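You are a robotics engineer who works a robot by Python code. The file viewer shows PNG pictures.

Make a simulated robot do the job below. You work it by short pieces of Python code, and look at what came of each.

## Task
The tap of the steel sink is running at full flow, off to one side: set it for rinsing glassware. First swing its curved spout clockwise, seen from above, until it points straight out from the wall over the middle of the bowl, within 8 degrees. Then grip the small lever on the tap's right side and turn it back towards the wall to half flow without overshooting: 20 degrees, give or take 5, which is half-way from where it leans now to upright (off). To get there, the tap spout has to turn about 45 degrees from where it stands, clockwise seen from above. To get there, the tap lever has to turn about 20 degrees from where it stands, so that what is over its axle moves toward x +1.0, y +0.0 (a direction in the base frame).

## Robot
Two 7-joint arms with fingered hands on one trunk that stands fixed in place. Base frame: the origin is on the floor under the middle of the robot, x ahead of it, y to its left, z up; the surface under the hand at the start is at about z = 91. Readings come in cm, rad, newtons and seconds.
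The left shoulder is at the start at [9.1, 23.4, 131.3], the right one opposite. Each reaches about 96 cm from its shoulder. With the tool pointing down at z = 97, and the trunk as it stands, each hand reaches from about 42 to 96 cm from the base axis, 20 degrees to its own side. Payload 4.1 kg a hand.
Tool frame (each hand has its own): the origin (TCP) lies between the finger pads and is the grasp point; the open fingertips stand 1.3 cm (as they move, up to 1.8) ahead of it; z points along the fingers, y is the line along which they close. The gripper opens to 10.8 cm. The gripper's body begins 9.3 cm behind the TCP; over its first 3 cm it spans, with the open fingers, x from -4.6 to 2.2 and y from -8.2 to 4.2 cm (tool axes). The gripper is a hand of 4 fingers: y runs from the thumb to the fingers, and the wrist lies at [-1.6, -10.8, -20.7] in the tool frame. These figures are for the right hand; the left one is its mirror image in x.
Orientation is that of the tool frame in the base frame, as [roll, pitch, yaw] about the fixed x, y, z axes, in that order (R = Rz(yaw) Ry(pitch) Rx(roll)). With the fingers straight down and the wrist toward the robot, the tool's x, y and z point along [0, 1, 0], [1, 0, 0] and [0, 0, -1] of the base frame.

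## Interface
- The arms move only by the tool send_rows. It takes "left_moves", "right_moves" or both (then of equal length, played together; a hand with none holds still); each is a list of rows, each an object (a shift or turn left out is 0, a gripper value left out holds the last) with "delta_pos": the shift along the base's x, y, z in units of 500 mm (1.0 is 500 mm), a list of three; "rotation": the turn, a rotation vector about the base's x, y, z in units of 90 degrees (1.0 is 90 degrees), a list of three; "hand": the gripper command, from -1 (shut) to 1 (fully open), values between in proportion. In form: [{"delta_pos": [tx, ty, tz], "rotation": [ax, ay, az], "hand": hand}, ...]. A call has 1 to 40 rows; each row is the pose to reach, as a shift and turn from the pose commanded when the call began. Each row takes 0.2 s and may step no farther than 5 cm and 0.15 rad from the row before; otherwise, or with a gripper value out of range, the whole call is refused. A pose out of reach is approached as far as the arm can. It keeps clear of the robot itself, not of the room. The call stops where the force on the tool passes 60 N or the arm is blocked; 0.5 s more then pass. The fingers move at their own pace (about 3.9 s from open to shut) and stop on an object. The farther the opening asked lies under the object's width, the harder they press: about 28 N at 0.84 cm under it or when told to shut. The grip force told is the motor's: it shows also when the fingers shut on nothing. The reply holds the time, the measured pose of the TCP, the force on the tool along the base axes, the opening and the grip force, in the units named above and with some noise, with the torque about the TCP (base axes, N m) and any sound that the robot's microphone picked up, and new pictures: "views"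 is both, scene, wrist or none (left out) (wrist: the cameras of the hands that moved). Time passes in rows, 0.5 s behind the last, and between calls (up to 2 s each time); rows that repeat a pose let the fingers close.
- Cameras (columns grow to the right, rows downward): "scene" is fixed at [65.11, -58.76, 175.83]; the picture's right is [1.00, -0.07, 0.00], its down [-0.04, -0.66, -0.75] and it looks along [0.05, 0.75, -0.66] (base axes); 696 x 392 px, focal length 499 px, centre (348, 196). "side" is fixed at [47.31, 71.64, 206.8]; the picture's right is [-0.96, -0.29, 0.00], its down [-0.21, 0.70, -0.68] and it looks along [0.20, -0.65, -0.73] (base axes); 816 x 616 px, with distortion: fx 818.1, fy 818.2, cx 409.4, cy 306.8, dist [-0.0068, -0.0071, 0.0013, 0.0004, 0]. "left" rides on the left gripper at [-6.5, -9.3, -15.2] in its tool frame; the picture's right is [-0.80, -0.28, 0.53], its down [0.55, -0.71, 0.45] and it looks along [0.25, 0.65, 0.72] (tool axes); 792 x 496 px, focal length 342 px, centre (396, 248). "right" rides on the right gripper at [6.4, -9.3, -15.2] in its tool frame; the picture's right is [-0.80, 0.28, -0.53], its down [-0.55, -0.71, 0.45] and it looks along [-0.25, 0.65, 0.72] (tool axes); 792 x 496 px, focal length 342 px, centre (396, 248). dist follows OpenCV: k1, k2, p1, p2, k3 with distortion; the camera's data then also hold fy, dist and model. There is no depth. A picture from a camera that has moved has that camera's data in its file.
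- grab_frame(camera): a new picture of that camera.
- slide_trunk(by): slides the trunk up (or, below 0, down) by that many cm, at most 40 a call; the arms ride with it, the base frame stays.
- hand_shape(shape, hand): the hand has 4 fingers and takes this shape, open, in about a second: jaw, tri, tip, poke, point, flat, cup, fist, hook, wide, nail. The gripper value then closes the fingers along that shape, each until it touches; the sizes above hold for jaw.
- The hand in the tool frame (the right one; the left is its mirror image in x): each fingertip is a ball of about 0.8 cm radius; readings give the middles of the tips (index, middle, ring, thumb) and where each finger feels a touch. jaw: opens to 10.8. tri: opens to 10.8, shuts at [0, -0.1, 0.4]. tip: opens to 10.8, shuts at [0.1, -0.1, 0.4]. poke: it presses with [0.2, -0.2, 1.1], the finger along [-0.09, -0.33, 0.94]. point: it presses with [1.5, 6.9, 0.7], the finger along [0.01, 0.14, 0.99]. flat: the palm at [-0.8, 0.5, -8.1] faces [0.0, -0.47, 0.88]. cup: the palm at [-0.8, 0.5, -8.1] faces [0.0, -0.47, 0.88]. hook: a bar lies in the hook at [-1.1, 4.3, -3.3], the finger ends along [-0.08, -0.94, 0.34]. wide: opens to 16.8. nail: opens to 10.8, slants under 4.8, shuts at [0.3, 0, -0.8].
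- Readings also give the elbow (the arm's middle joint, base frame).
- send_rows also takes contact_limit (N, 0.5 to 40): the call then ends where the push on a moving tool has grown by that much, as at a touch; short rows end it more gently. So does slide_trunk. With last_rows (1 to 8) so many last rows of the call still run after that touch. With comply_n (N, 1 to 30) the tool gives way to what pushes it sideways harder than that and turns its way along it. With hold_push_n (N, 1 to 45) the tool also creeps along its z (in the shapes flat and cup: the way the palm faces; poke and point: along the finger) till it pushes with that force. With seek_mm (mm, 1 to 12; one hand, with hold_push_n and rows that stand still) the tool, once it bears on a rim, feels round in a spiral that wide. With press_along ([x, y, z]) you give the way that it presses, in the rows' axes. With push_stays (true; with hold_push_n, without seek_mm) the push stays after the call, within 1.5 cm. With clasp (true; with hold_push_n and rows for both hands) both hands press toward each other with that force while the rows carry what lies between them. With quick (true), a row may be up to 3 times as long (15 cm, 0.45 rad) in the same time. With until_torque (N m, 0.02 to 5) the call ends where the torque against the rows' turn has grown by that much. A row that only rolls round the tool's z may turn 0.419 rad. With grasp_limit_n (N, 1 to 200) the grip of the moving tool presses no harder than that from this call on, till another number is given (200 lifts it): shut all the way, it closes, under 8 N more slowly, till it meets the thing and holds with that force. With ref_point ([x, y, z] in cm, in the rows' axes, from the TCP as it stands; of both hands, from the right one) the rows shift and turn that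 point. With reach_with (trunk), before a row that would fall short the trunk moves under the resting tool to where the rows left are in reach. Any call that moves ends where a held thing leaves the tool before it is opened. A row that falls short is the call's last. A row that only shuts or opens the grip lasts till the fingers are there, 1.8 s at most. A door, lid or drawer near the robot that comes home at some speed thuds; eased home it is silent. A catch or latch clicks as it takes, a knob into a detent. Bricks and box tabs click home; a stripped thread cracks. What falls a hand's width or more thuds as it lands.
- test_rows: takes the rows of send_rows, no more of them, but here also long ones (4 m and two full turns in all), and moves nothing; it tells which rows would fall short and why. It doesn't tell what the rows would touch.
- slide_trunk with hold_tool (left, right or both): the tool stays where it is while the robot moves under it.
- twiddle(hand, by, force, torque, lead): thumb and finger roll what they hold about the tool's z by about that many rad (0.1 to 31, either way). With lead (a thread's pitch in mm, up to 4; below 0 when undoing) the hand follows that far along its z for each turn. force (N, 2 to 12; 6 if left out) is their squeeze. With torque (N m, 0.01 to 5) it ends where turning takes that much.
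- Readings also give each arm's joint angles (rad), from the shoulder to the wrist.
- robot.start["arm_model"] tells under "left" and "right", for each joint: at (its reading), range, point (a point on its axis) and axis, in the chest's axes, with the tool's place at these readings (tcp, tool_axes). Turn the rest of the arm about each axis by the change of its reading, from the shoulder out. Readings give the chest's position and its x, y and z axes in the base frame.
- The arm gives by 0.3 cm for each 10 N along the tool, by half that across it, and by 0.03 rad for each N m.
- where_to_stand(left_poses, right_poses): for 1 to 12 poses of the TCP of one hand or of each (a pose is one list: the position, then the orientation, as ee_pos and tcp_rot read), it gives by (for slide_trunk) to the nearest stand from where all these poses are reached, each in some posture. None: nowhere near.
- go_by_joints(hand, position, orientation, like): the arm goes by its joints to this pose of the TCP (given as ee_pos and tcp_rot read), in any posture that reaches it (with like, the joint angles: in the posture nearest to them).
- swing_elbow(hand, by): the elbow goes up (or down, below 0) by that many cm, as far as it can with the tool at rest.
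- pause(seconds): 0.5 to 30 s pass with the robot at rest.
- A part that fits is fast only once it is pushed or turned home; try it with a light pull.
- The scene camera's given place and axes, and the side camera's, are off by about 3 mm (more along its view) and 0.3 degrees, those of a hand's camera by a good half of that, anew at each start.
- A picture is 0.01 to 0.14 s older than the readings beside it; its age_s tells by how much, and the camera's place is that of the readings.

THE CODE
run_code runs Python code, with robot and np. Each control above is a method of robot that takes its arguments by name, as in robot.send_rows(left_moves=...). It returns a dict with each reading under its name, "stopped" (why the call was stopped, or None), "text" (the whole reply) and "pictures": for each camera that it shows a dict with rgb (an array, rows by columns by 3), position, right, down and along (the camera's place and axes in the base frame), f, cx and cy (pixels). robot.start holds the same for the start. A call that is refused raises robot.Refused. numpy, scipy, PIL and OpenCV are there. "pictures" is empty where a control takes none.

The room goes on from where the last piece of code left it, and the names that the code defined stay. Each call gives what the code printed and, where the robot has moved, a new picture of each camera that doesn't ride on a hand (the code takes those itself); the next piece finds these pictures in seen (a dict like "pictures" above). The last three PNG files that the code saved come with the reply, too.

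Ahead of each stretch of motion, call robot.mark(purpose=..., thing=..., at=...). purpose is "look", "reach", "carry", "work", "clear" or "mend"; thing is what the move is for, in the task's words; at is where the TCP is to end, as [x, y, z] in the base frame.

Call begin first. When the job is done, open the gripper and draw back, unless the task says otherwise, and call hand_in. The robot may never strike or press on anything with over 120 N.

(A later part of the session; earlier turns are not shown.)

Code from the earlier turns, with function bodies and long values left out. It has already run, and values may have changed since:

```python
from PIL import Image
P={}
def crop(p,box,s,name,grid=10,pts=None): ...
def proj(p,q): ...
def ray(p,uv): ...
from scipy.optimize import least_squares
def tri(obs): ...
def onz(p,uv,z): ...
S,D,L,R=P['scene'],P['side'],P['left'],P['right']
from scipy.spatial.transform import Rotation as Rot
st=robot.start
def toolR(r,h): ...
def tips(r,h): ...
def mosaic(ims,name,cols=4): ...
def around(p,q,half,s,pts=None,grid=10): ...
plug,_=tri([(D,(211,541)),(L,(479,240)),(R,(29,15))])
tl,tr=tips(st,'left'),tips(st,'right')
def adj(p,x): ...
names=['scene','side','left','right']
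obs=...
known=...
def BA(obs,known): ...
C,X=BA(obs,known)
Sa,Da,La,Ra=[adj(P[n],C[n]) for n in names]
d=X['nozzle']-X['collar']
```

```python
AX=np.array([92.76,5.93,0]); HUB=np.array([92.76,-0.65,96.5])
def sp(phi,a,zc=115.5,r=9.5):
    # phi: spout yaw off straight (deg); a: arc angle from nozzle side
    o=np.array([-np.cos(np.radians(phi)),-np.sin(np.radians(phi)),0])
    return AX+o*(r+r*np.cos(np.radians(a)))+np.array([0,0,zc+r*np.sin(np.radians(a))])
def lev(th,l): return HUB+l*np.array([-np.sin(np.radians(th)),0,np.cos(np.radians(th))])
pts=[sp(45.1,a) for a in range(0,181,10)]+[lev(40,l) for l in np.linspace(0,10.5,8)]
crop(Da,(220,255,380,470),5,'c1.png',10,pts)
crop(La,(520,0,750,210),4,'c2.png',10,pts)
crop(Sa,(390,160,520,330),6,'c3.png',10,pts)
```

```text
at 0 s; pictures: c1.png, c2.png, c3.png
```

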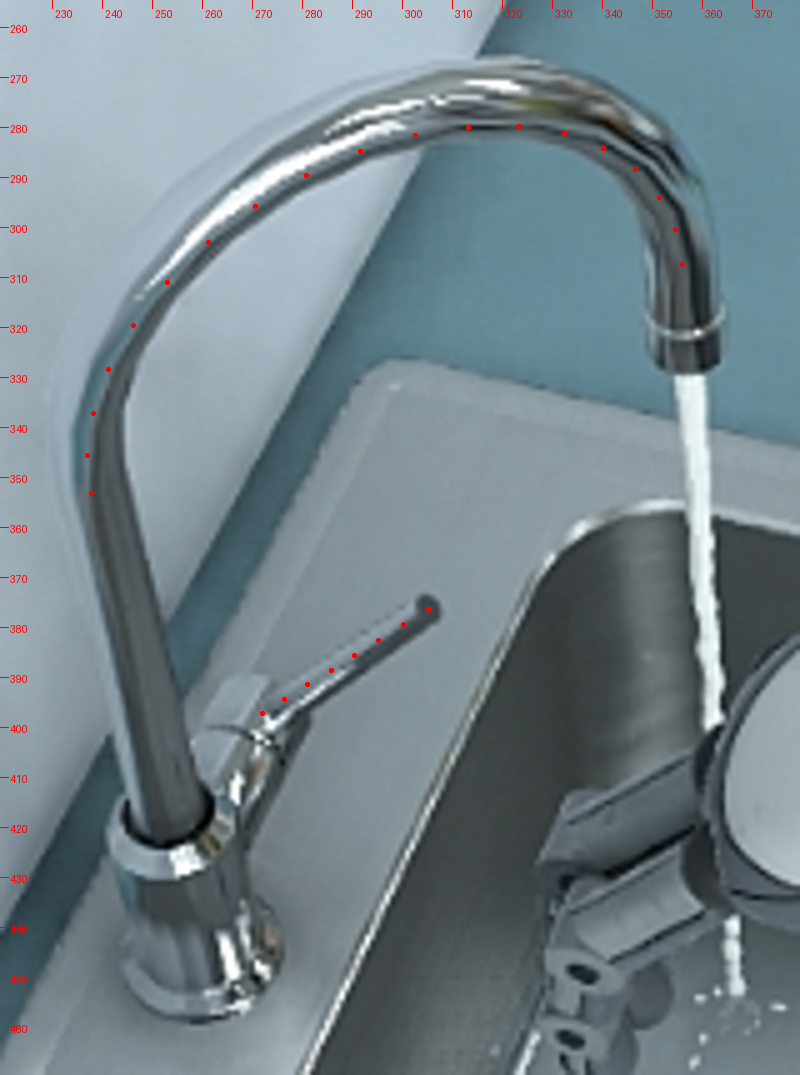

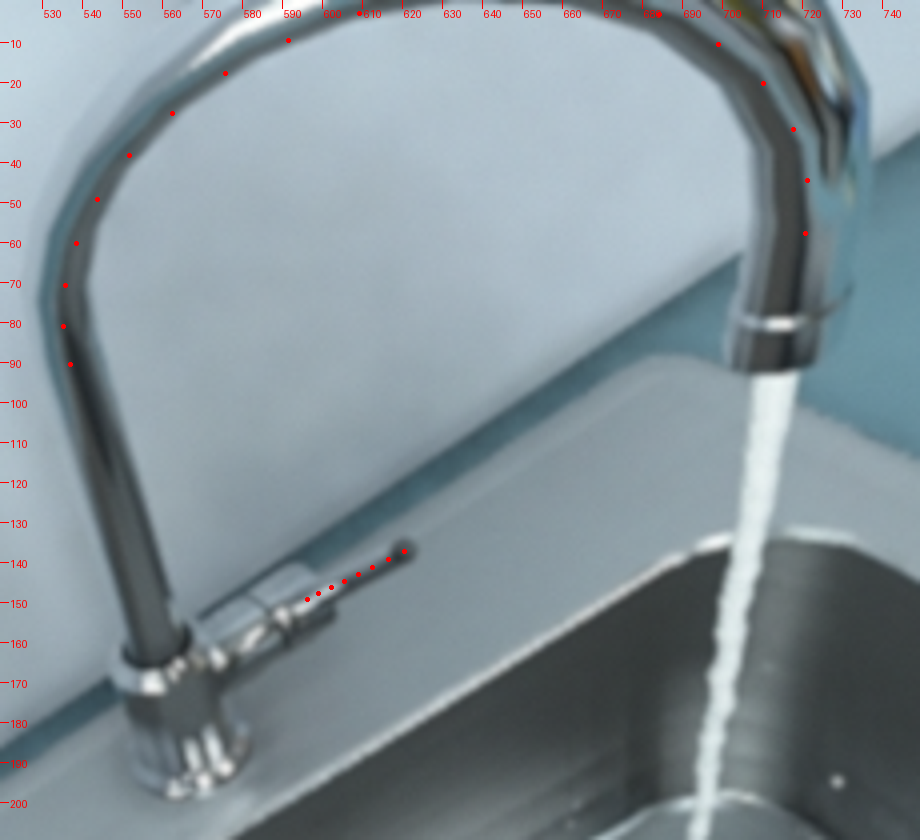

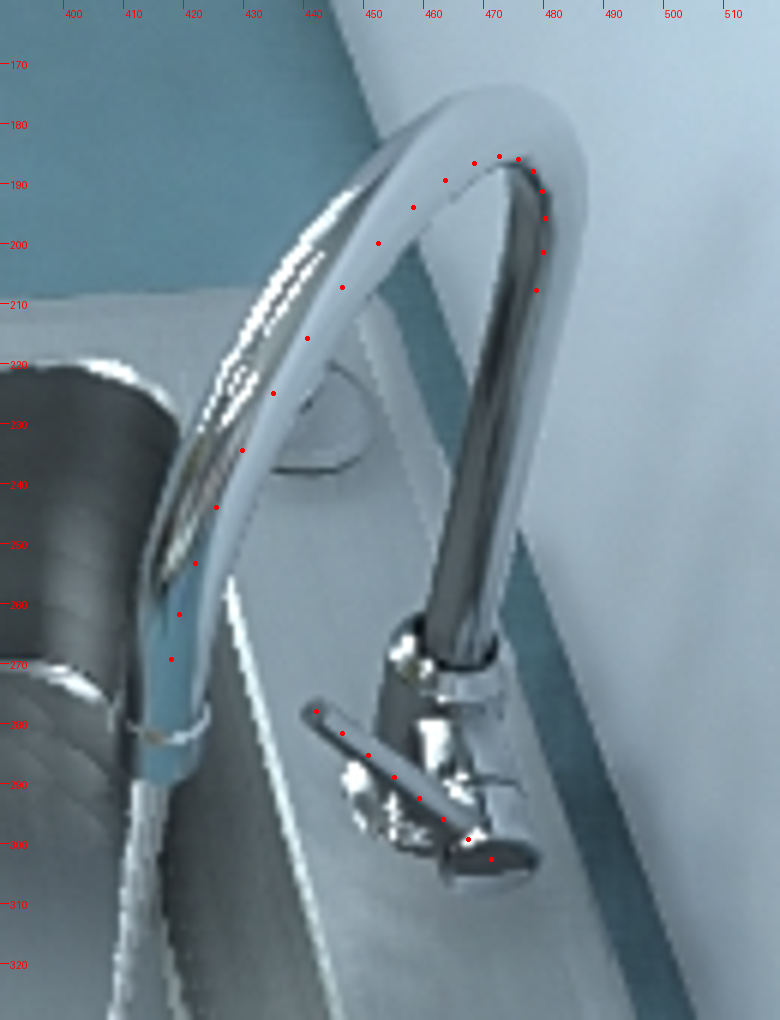

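```python
ZC=116.9
pts=[sp(45.1,a,ZC) for a in range(0,181,10)]
mosaic([crop(Da,(220,255,380,380),4,None,10,pts),crop(La,(520,0,750,150),3,None,10,pts),crop(Sa,(390,160,520,300),4,None,10,pts),crop(Ra,(120,0,240,140),4,None,10,pts)],'c1.png',2)
def frame(y,z):
    y=np.array(y,float); z=np.array(z,float); z/=np.linalg.norm(z); y-=z*(y@z); y/=np.linalg.norm(y)
    return np.stack([np.cross(y,z),y,z],1)
def spose(phi,a=50,back=0.1):
    o=np.array([-np.cos(np.radians(phi)),-np.sin(np.radians(phi)),0])
    z=-(o*np.cos(np.radians(a))+np.array([0,0,np.sin(np.radians(a))]))
    y=np.array([np.sin(np.radians(phi)),-np.cos(np.radians(phi)),0])
    return sp(phi,a,ZC)-back*z, frame(y,z)
def lpose(th,l=9.0,roll=45):
    t=np.radians(th); z=np.array([np.sin(t),0,-np.cos(t)]); xp=np.array([np.cos(t),0,np.sin(t)])
    y=xp*np.cos(np.radians(roll))+np.array([0,1,0])*np.sin(np.radians(roll))
    return lev(th,l),frame(y,z)
def rows(cur,poses,hands=None):
    p0,R0=cur; out=[]
    for i,(p,Rm) in enumerate(poses):
        r={'delta_pos':((np.array(p)-p0)/50).tolist(),'rotation':(Rot.from_matrix(Rm@R0.T).as_rotvec()/(np.pi/2)).tolist()}
        if hands is not None: r['hand']=float(hands[i] if np.ndim(hands) else hands)
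        out.append(r)
    return out
ease=lambda t:(lambda u:u*u*(3-2*u))(np.clip(t,0,1))
def bez(cp,t):
    cp=[np.array(c,float) for c in cp]
    while len(cp)>1: cp=[a+(b-a)*t for a,b in zip(cp[:-1],cp[1:])]
    return cp[0]
def slerp(A,B,t): return Rot.from_rotvec(Rot.from_matrix(B@A.T).as_rotvec()*t).as_matrix()@A
def path(cp,A,B,n,r0=0,r1=1):
    return [(bez(cp,ease(i/n)),slerp(A,B,ease((i/n-r0)/(r1-r0)))) for i in range(1,n+1)]
def pose(r,h): return np.array(r[h+'_ee_pos']),toolR(r,h)
def steps(cur,ps):
    a=[cur]+ps
    return round(max(np.linalg.norm(x[0]-y[0]) for x,y in zip(a,a[1:])),2),round(max(Rot.from_matrix(x[1]@y[1].T).magnitude() for x,y in zip(a,a[1:])),3)
gv=lambda gap: gap/5.4-1
curL=pose(st,'left'); curR=pose(st,'right')
g,Rg=spose(45.1); print(g,Rg.round(2))
pre=g-4.5*Rg[:,2]
pa=path([curL[0],pre-8*Rg[:,2],pre],curL[1],Rg,16,0,.95); print(steps(curL,pa))
full=pa+[(g,Rg)]+[spose(p) for p in np.linspace(45.1,0,10)[1:]]+[spose(0,back=8)]
print(robot.test_rows(left_moves=rows(curL,full))['text'])
for roll in (30,45,60,90):
    g2,R2=lpose(40,roll=roll); pre2=g2-5*R2[:,2]
    pb=path([curR[0],pre2-5*R2[:,2]+[0,-8,0],pre2],curR[1],R2,20)
    print(roll,robot.test_rows(right_moves=rows(curR,pb+[lpose(t,roll=roll) for t in (40,35,30,25,20,17)]+[lpose(20,15,roll)]))['text'])
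```

```text
[ 81.69845528  -5.17022434 124.25402665] [[ 0.54  0.71  0.45]
 [ 0.54 -0.71  0.46]
 [ 0.64  0.   -0.77]]
(np.float64(5.13), 0.102)
every row is in reach
left fingertips at the last pose, as now bent (base frame): [[71.4, -0.2, 129.4], [72.9, -0.2, 130.7], [74.0, -0.3, 132.1], [72.6, 12.0, 130.6]]
30 every row is in reach
right fingertips at the last pose, as now bent (base frame): [[92.2, 3.2, 111.9], [93.2, 1.6, 112.3], [93.9, 0.0, 113.0], [82.9, -4.3, 108.8]]
45 every row is in reach
right fingertips at the last pose, as now bent (base frame): [[91.1, 4.3, 111.5], [92.4, 3.0, 112.0], [93.5, 1.8, 112.8], [84.0, -5.4, 109.2]]
60 every row is in reach
right fingertips at the last pose, as now bent (base frame): [[89.8, 5.1, 111.1], [91.4, 4.2, 111.6], [92.7, 3.3, 112.6], [85.3, -6.3, 109.6]]
90 right hand would fall short: row 24, 25, 26, 27 (row 24: the arm is stretched; short by 0.5 cm and 0.035 rad; no clear posture reaches the last pose from here; it does with the tool turned by [0.0, -0.524, 0.0] rad about the base axes; with reach_with the robot looks for a place from which the rows are in reach)
right fingertips at the last pose, as now bent (base frame): [[86.8, 5.5, 110.0], [88.6, 5.6, 110.6], [90.1, 5.6, 111.6], [88.2, -6.7, 110.7]]
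at 0 s; pictures: scene, side, c1.png
```

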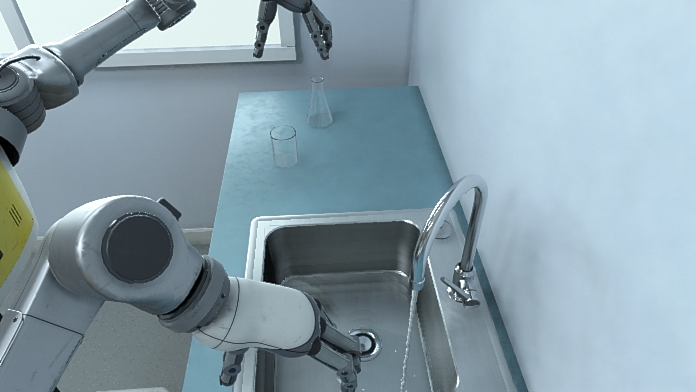

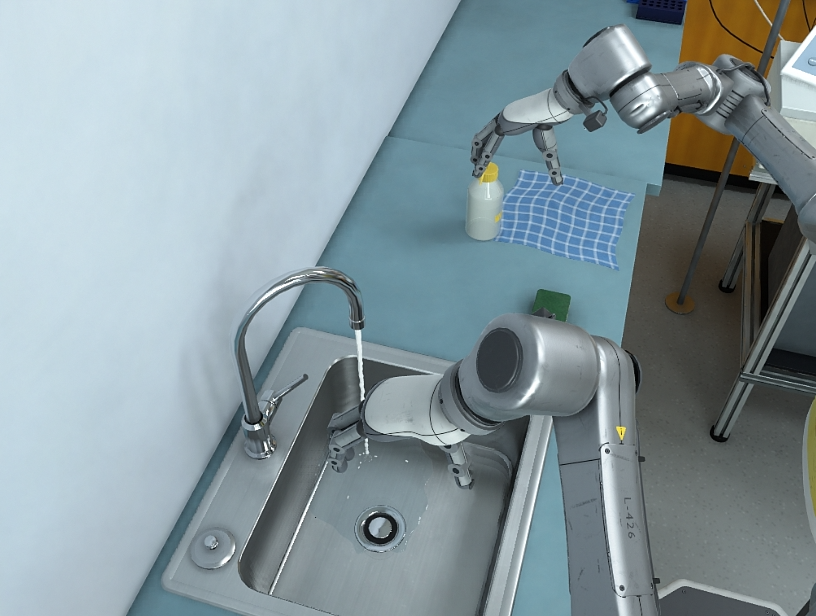

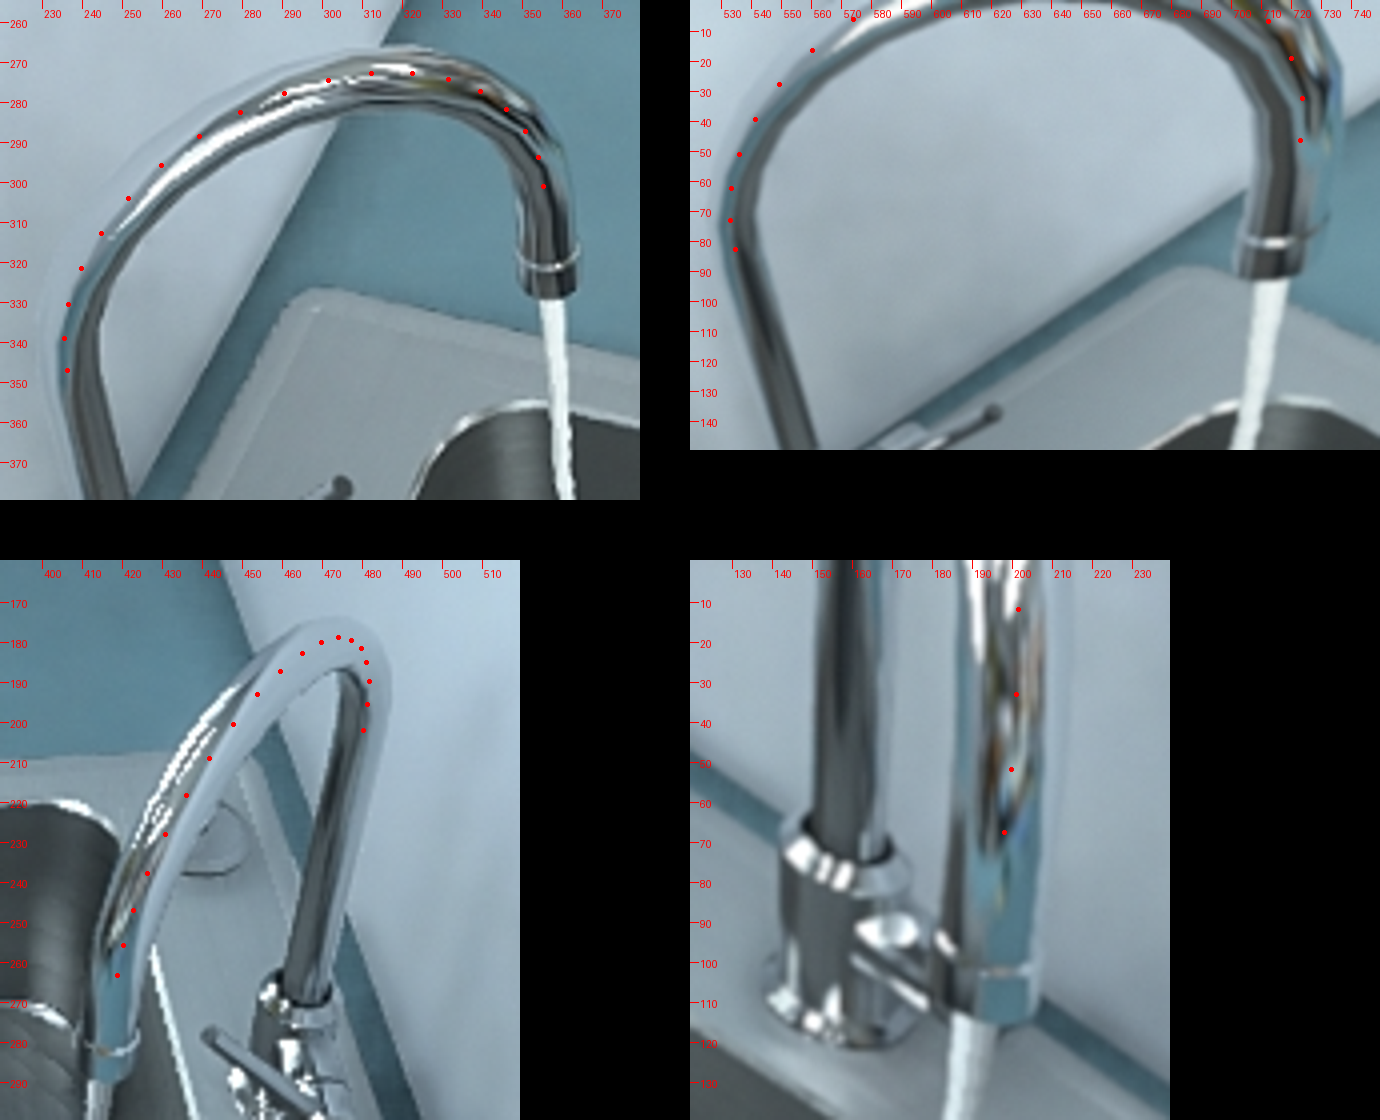

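```python
ZC=116.65
g,Rg=spose(45.1); zt=Rg[:,2]
n=21
pa=path([curL[0],g-16*zt+[0,0,-2],g-9*zt,g],curL[1],Rg,n,0,.7)
# arc-length timing
def path(cp,A,B,n,r0=0,r1=1):
    T=np.linspace(0,1,400); Q=np.array([bez(cp,t) for t in T]); s=np.r_[0,np.cumsum(np.linalg.norm(np.diff(Q,axis=0),axis=1))]; s/=s[-1]
    return [(bez(cp,np.interp(ease(i/n),s,T)),slerp(A,B,ease((i/n-r0)/(r1-r0)))) for i in range(1,n+1)]
n=20
pa=path([curL[0],g-13*zt+[0,0,-1],g-9*zt,g],curL[1],Rg,n,0,.8); print(steps(curL,pa))
gaps=np.interp(range(n),[0,n-3],[10.5,5.5])
def spoutpts(phi): 
    return np.array([sp(phi,a,ZC) for a in range(0,181,3)]+[sp(phi,0,z) for z in np.arange(111.3,ZC,.5)]+[sp(phi,180,z) for z in np.arange(99,ZC,.5)])
SP=spoutpts(45.1)
for (p,Rm),gp in zip(pa,gaps):
    h=gp/2+.8; T=np.array([[-.9,h,.6],[1,h,.6],[2.8,h,.2],[.4,-h,.5]])@Rm.T+p
    print(p.round(1),(np.linalg.norm(T[:,None]-SP[None],axis=2).min(1)-1.95).round(1))
print(robot.test_rows(left_moves=rows(curL,pa,gv(gaps)))['text'])
```

```text
(np.float64(3.59), 0.097)
[ 60.4  28.1 135.9] [33.2 34.6 36.  42.2]
[ 60.8  27.2 135.8] [32.3 33.6 35.1 41.3]
[ 61.3  25.8 135.7] [30.8 32.1 33.5 39.9]
[ 62.1  23.8 135.6] [28.9 30.1 31.5 38.1]
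[ 63.   21.5 135.4] [26.5 27.7 29.  35.9]
[ 64.1  18.9 135.1] [23.9 25.  26.2 33.3]
[ 65.3  15.9 134.9] [21.1 22.1 23.2 30.5]
[ 66.6  12.8 134.6] [18.2 19.1 20.1 27.6]
[ 68.    9.6 134.2] [15.3 16.1 17.  24.4]
[ 69.4   6.4 133.8] [12.6 13.2 14.  21.3]
[ 70.9   3.1 133.4] [10.1 10.6 11.3 18.1]
[ 72.5   0.  132.8] [ 8.1  8.4  9.1 15.1]
[ 74.1  -2.9 132.1] [ 6.6  6.8  7.6 12.2]
[ 75.7  -5.3 131.1] [5.8 5.9 6.6 9.5]
[ 77.6  -7.  129.7] [5.  5.1 5.7 6.8]
[ 79.2  -7.1 127.9] [3.7 3.7 4.3 4.3]
[ 80.3  -6.5 126.2] [2.4 2.4 2.8 2.6]
[ 81.1  -5.8 125. ] [1.7 1.7 1.9 1.7]
[ 81.5  -5.3 124.3] [1.6 1.6 1.7 1.6]
[ 81.7  -5.2 124. ] [1.6 1.6 1.6 1.6]
every row is in reach
left fingertips at the last pose, as now bent (base frame): [[85.6, -9.8, 123.1], [86.6, -8.8, 124.4], [87.5, -8.1, 125.8], [77.7, -0.4, 124.3]]
at 0 s; pictures: scene, side
```

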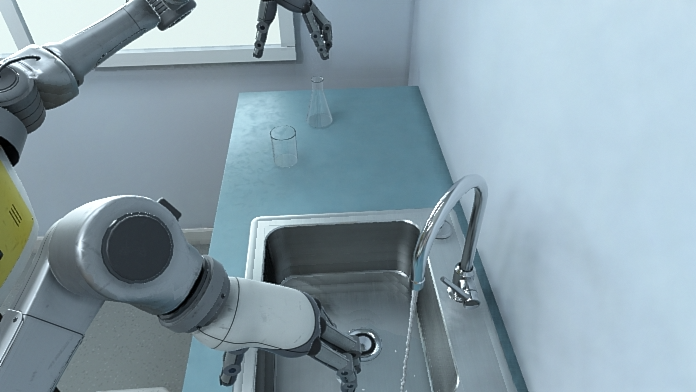

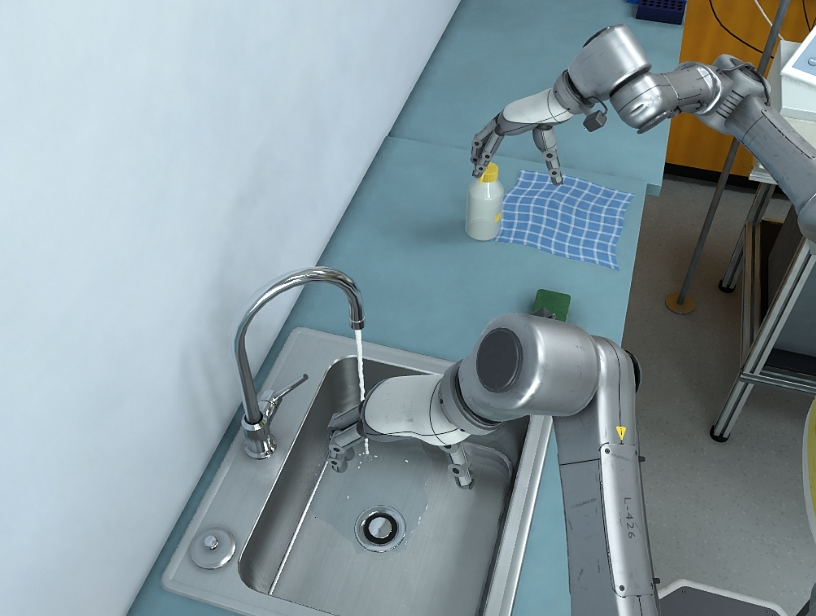

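```python
robot.mark(purpose='reach',thing='tap spout',at=g.round(1).tolist())
r=robot.send_rows(left_moves=rows(curL,pa,gv(gaps)),views='wrist'); curL=pa[-1]
print(r['text'])
L1=r['pictures']['left']; L1a=adj(L1,C['left']); r1=r
crop(L1a,(0,0,792,496),2,'c1.png',50,[sp(45.1,a,ZC) for a in range(0,181,10)]+[lev(40,l) for l in (0,5,10.5)]+list(tips(r,'left')))
```

```text
clock: 5.2
left_ee_pos: [81.64, -5.18, 124.16]
left_tcp_rot: [-3.141, -0.699, 0.786]
left_force: [0.0, 0.6, 1.4]
left_wrist_torque: [0.05, 0.0, -0.03]
left_finger_gap: 5.55
left_grip_force: 0.0
left_shape: jaw
left_fingertips: [[-0.74, 3.53, 0.49], [1.03, 3.62, 0.43], [2.68, 3.6, 0.01], [0.34, -3.52, 0.3]]
left_joint angles: [1.621, 0.391, -1.255, 1.321, 0.771, -1.283, 0.342]
left_elbow: [47.62, 22.78, 134.86]
right_ee_pos: [60.16, -30.34, 127.95]
right_tcp_rot: [-3.141, -0.002, 1.571]
right_force: [-0.2, -0.3, 0.0]
right_wrist_torque: [0.0, 0.0, 0.02]
right_finger_gap: 10.75
right_grip_force: 0.1
right_shape: jaw
right_fingertips: [[0.93, 6.06, 0.4], [-1.05, 6.21, 0.42], [-2.76, 6.13, -0.07], [-0.72, -6.08, 0.24]]
right_joint angles: [1.096, 1.286, -0.541, 2.189, 1.269, -1.656, 1.047]
right_elbow: [30.25, -55.68, 132.41]
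left joints allow a turn about the tool's z of: [0.873, -1.571]
trunk travel left (down, up): [-80.4, 13.6]
chest position: [0.52, -0.26, 129.68]
chest axes: [[1.0, 0.0, -0.0046], [0.0, 1.0, 0.0016], [0.0046, -0.0016, 1.0]]
at 5 s; pictures: scene, side, c1.png
```

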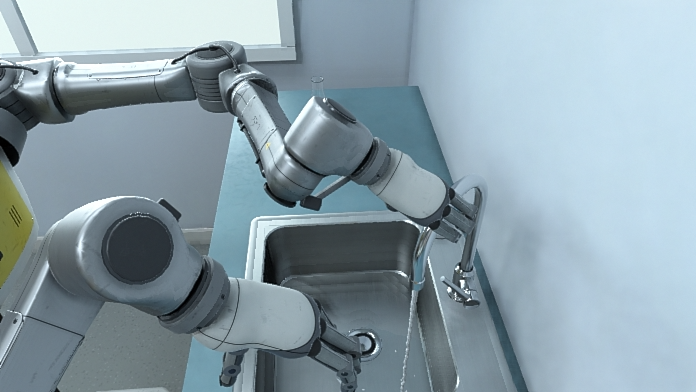

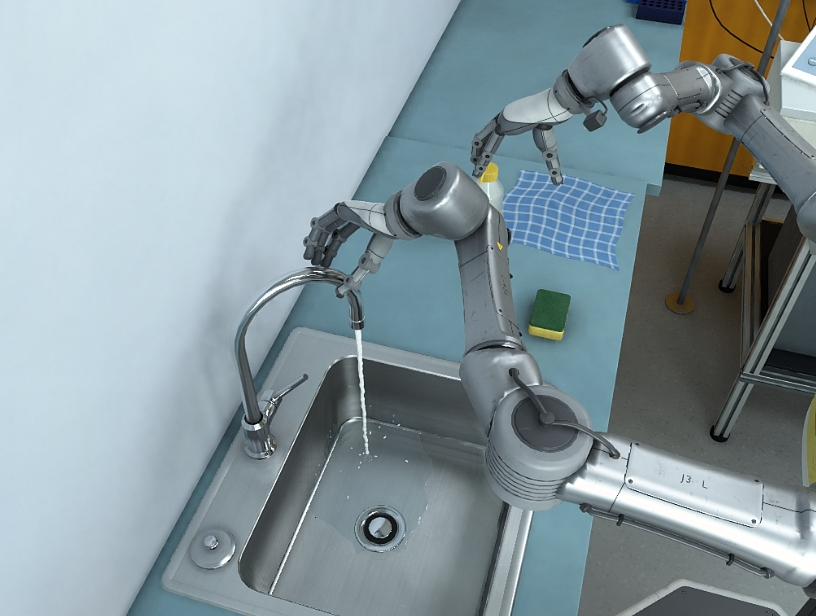

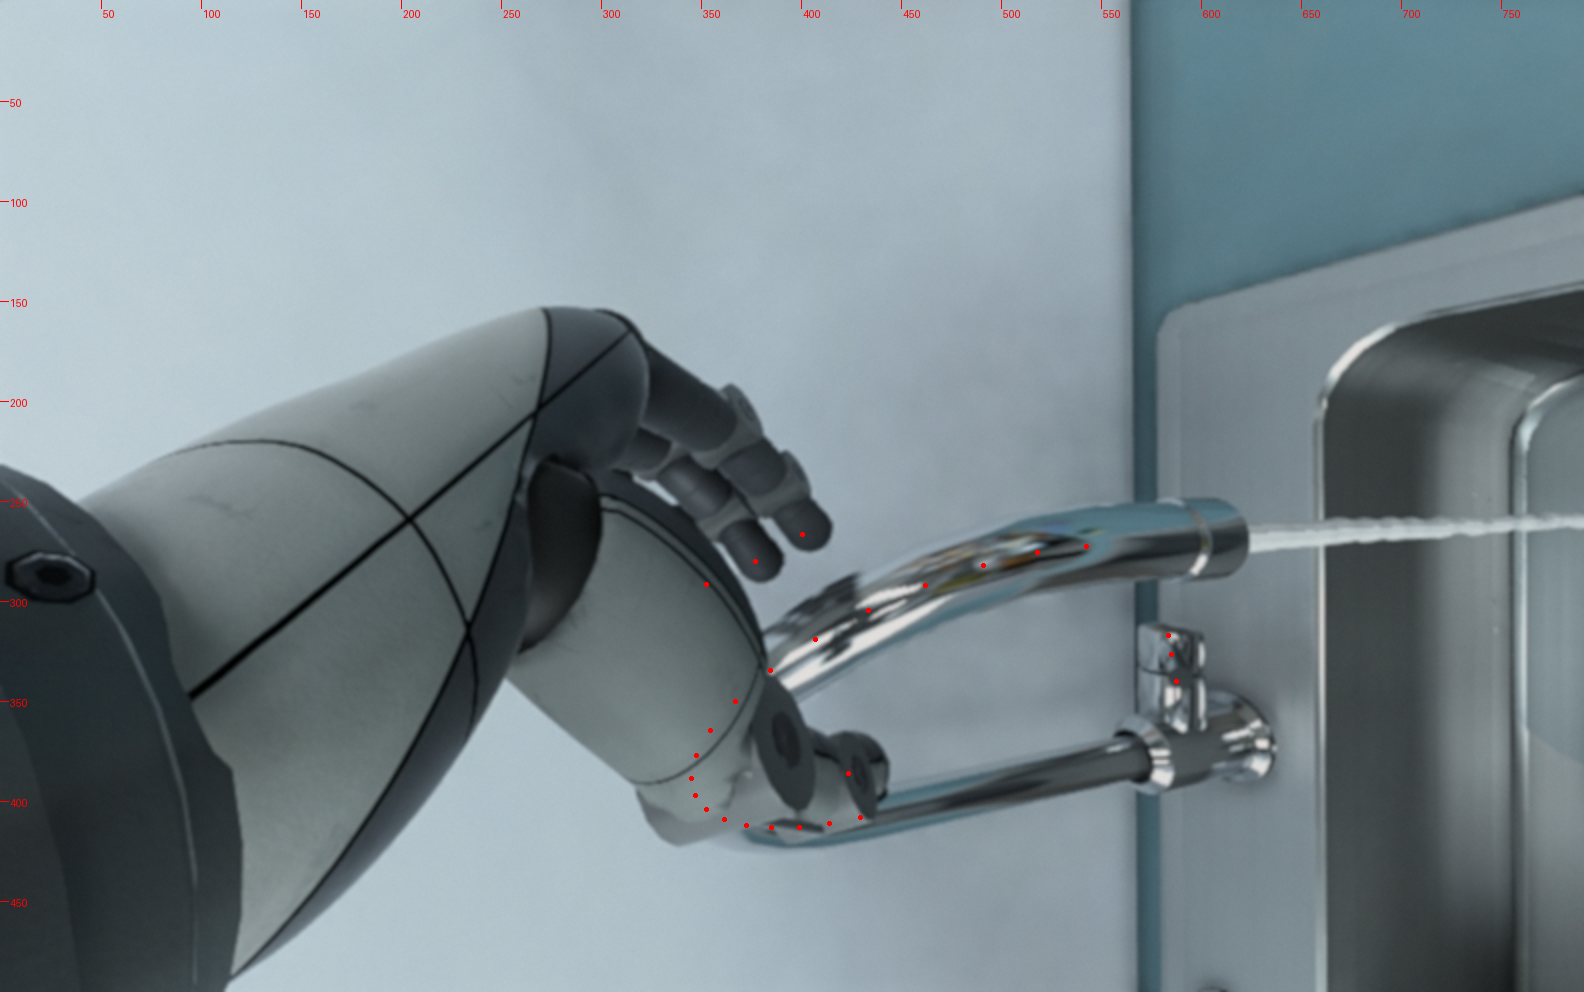

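```python
L1=robot.grab_frame(camera='left')['pictures']['left']
r=robot.send_rows(left_moves=rows(curL,[curL],-1),grasp_limit_n=15,views='wrist')
print(r['text'])
L2a=adj(r['pictures']['left'],C['left'])
crop(L2a,(280,180,660,440),3,'c1.png',50,[sp(45.1,a,ZC) for a in range(0,181,10)]+list(tips(r,'left')))
crop(L1,(550,235,650,405),7,'c2.png',10)
```

```text
clock: 7.5
left_ee_pos: [81.67, -5.18, 124.18]
left_tcp_rot: [-3.138, -0.7, 0.785]
left_force: [0.3, 0.0, 0.9]
left_mean force: [0.05, -0.19, 0.2]
left_wrist_torque: [-0.01, -0.06, -0.04]
left_finger_gap: 1.69
left_grip_force: 15.3
left_shape: jaw
left_fingertips: [[-0.87, 1.32, 0.36], [0.94, 1.42, 0.42], [2.68, 1.3, -0.03], [0.06, -1.99, 0.3]]
left_touch: [[-0.92, 0.84, 0.43], [1.03, 0.85, 0.35], [2.51, 0.79, 0.25], [0.07, -1.37, 0.34]]
left_joint angles: [1.621, 0.393, -1.255, 1.319, 0.771, -1.283, 0.34]
left_elbow: [47.62, 22.78, 134.86]
right_ee_pos: [60.17, -30.35, 127.94]
right_tcp_rot: [-3.141, -0.002, 1.571]
right_force: [0.2, 0.4, -0.3]
right_mean force: [0.05, 0.05, -0.1]
right_wrist_torque: [-0.02, -0.02, 0.0]
right_finger_gap: 10.75
right_grip_force: 0.0
right_shape: jaw
right_fingertips: [[0.93, 6.06, 0.4], [-1.05, 6.21, 0.42], [-2.76, 6.13, -0.07], [-0.72, -6.08, 0.24]]
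right_joint angles: [1.096, 1.286, -0.541, 2.189, 1.267, -1.656, 1.047]
right_elbow: [30.25, -55.68, 132.41]
left joints allow a turn about the tool's z of: [0.873, -1.571]
trunk travel left (down, up): [-80.4, 13.6]
chest position: [0.54, -0.28, 129.68]
chest axes: [[1.0, 0.0, -0.0047], [0.0, 1.0, 0.0017], [0.0047, -0.0017, 1.0]]
at 7 s; pictures: scene, side, c1.png, c2.png
```

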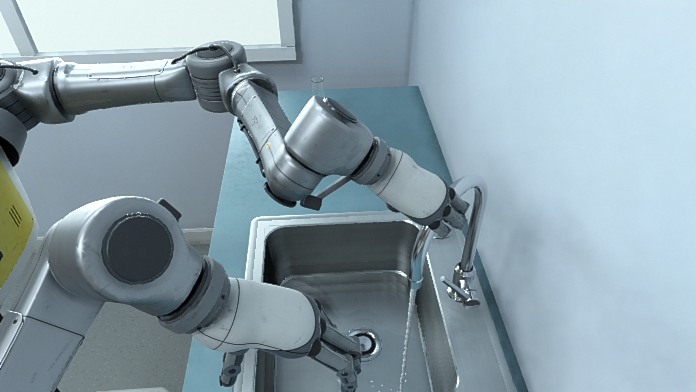

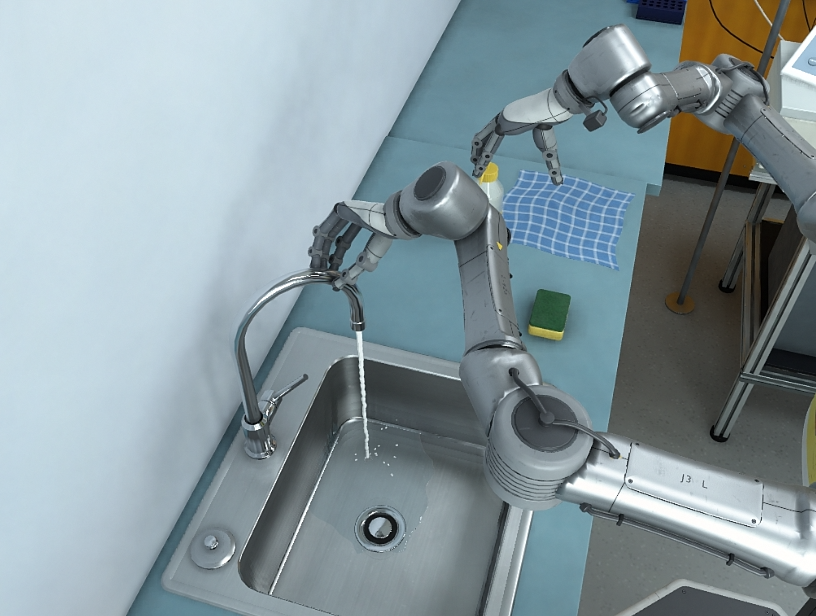

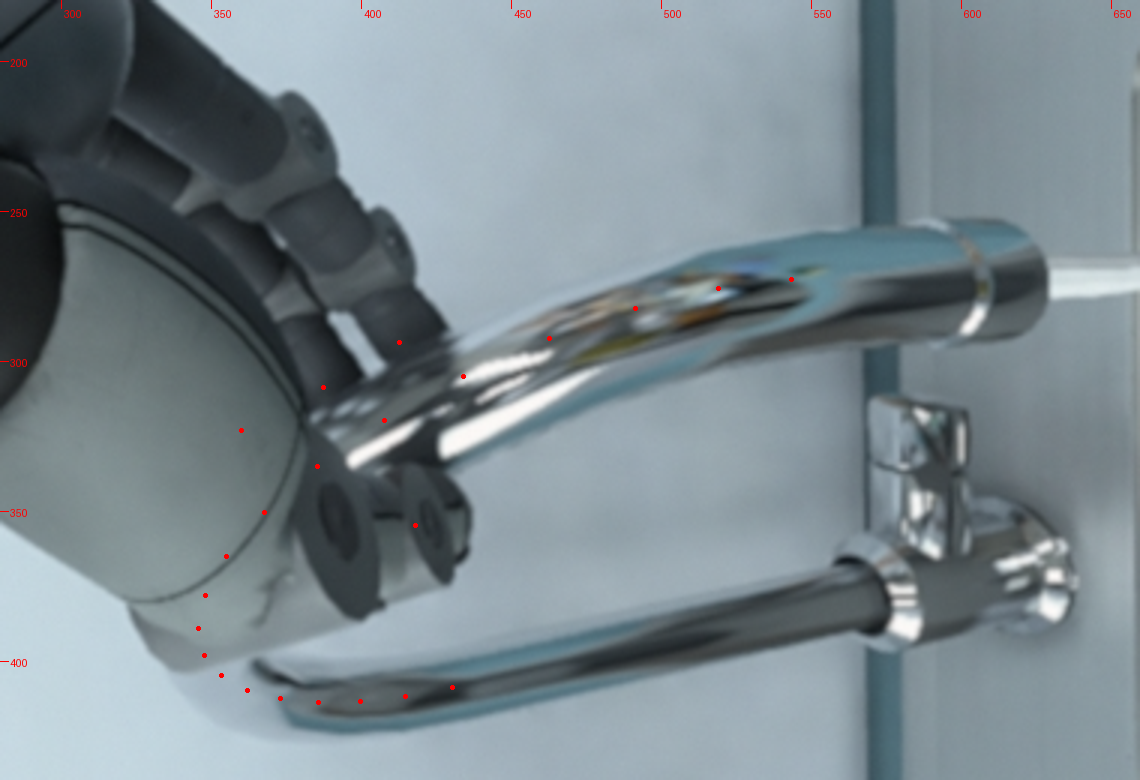

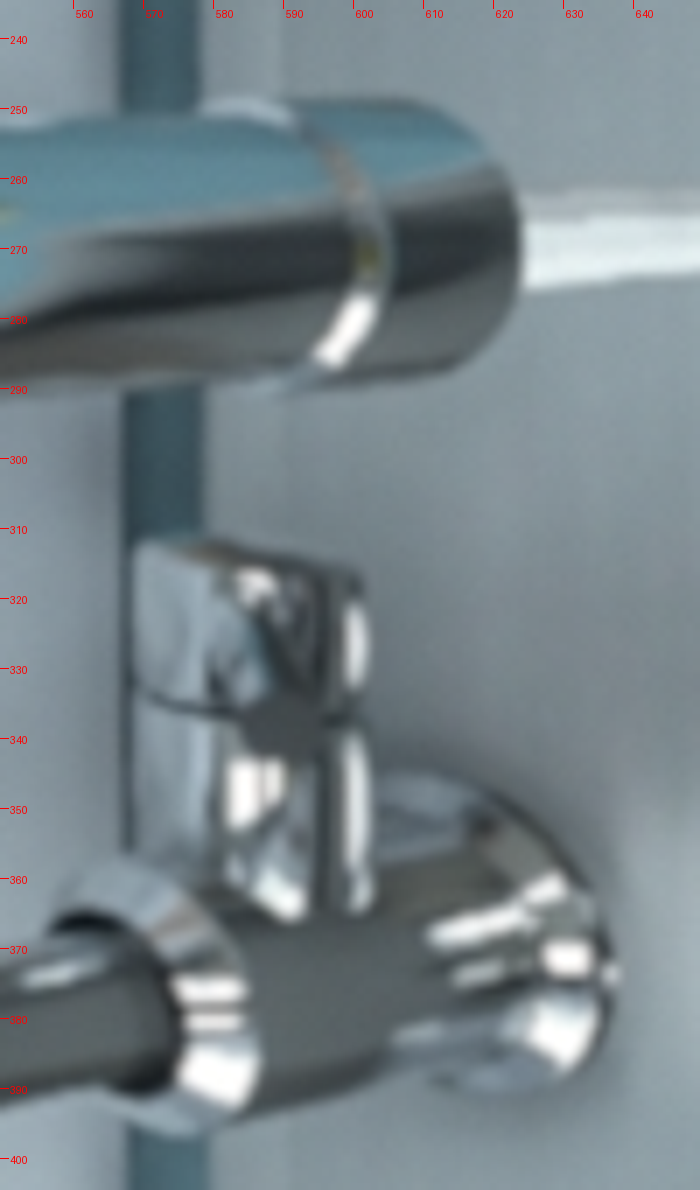

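```python
n=13
ps=[spose(45.1+(0.6-45.1)*ease(i/n)) for i in range(1,n+1)]; print(steps(curL,ps))
robot.mark(purpose='work',thing='tap spout',at=ps[-1][0].round(1).tolist())
r=robot.send_rows(left_moves=rows(curL,ps),views='wrist'); curL=ps[-1]
print(r['text'])
Q={c:robot.grab_frame(camera=c)['pictures'][c] for c in names}
Qa={c:adj(Q[c],C[c]) for c in names}
pts=[sp(0,a,ZC) for a in range(0,181,10)]+[sp(0,0,113.17)]+[lev(40,l) for l in (0,5,10.5)]
crop(Qa['left'],(0,0,792,496),2,'c1.png',50,pts)
crop(Qa['right'],(0,0,400,300),3,'c2.png',50,pts)
crop(Qa['scene'],(340,130,520,330),5,'c3.png',10,pts)
```

```text
(np.float64(1.4), 0.089)
clock: 10.6
left_ee_pos: [77.07, 5.87, 124.24]
left_tcp_rot: [-3.139, -0.696, 0.005]
left_force: [1.2, -0.7, 1.6]
left_wrist_torque: [-0.02, -0.05, -0.03]
left_finger_gap: 1.62
left_grip_force: 14.9
left_shape: jaw
left_fingertips: [[-0.86, 1.39, 0.42], [0.94, 1.42, 0.42], [2.68, 1.3, -0.03], [0.06, -1.99, 0.3]]
left_touch: [[-0.95, 0.9, 0.37], [1.05, 0.93, 0.4], [2.61, 0.84, 0.27], [0.03, -1.37, 0.32]]
left_joint angles: [1.452, 0.894, -1.11, 1.737, 1.353, -0.834, -0.557]
left_elbow: [42.3, 42.41, 134.56]
right_ee_pos: [60.18, -30.34, 127.93]
right_tcp_rot: [-3.139, -0.002, 1.571]
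right_force: [0.0, 0.3, -0.2]
right_wrist_torque: [0.02, -0.02, -0.01]
right_finger_gap: 10.75
right_grip_force: 0.1
right_shape: jaw
right_fingertips: [[0.93, 6.06, 0.4], [-1.05, 6.21, 0.42], [-2.76, 6.13, -0.07], [-0.72, -6.08, 0.24]]
right_joint angles: [1.094, 1.288, -0.541, 2.187, 1.269, -1.655, 1.044]
right_elbow: [30.23, -55.77, 132.46]
left joints allow a turn about the tool's z of: [2.967, -3.316]
trunk travel left (down, up): [-80.4, 13.6]
chest position: [0.59, -0.15, 129.77]
chest axes: [[1.0, 0.0, -0.0045], [0.0, 1.0, 0.0009], [0.0045, -0.0009, 1.0]]
at 11 s; pictures: scene, side, c1.png, c2.png, c3.png
```

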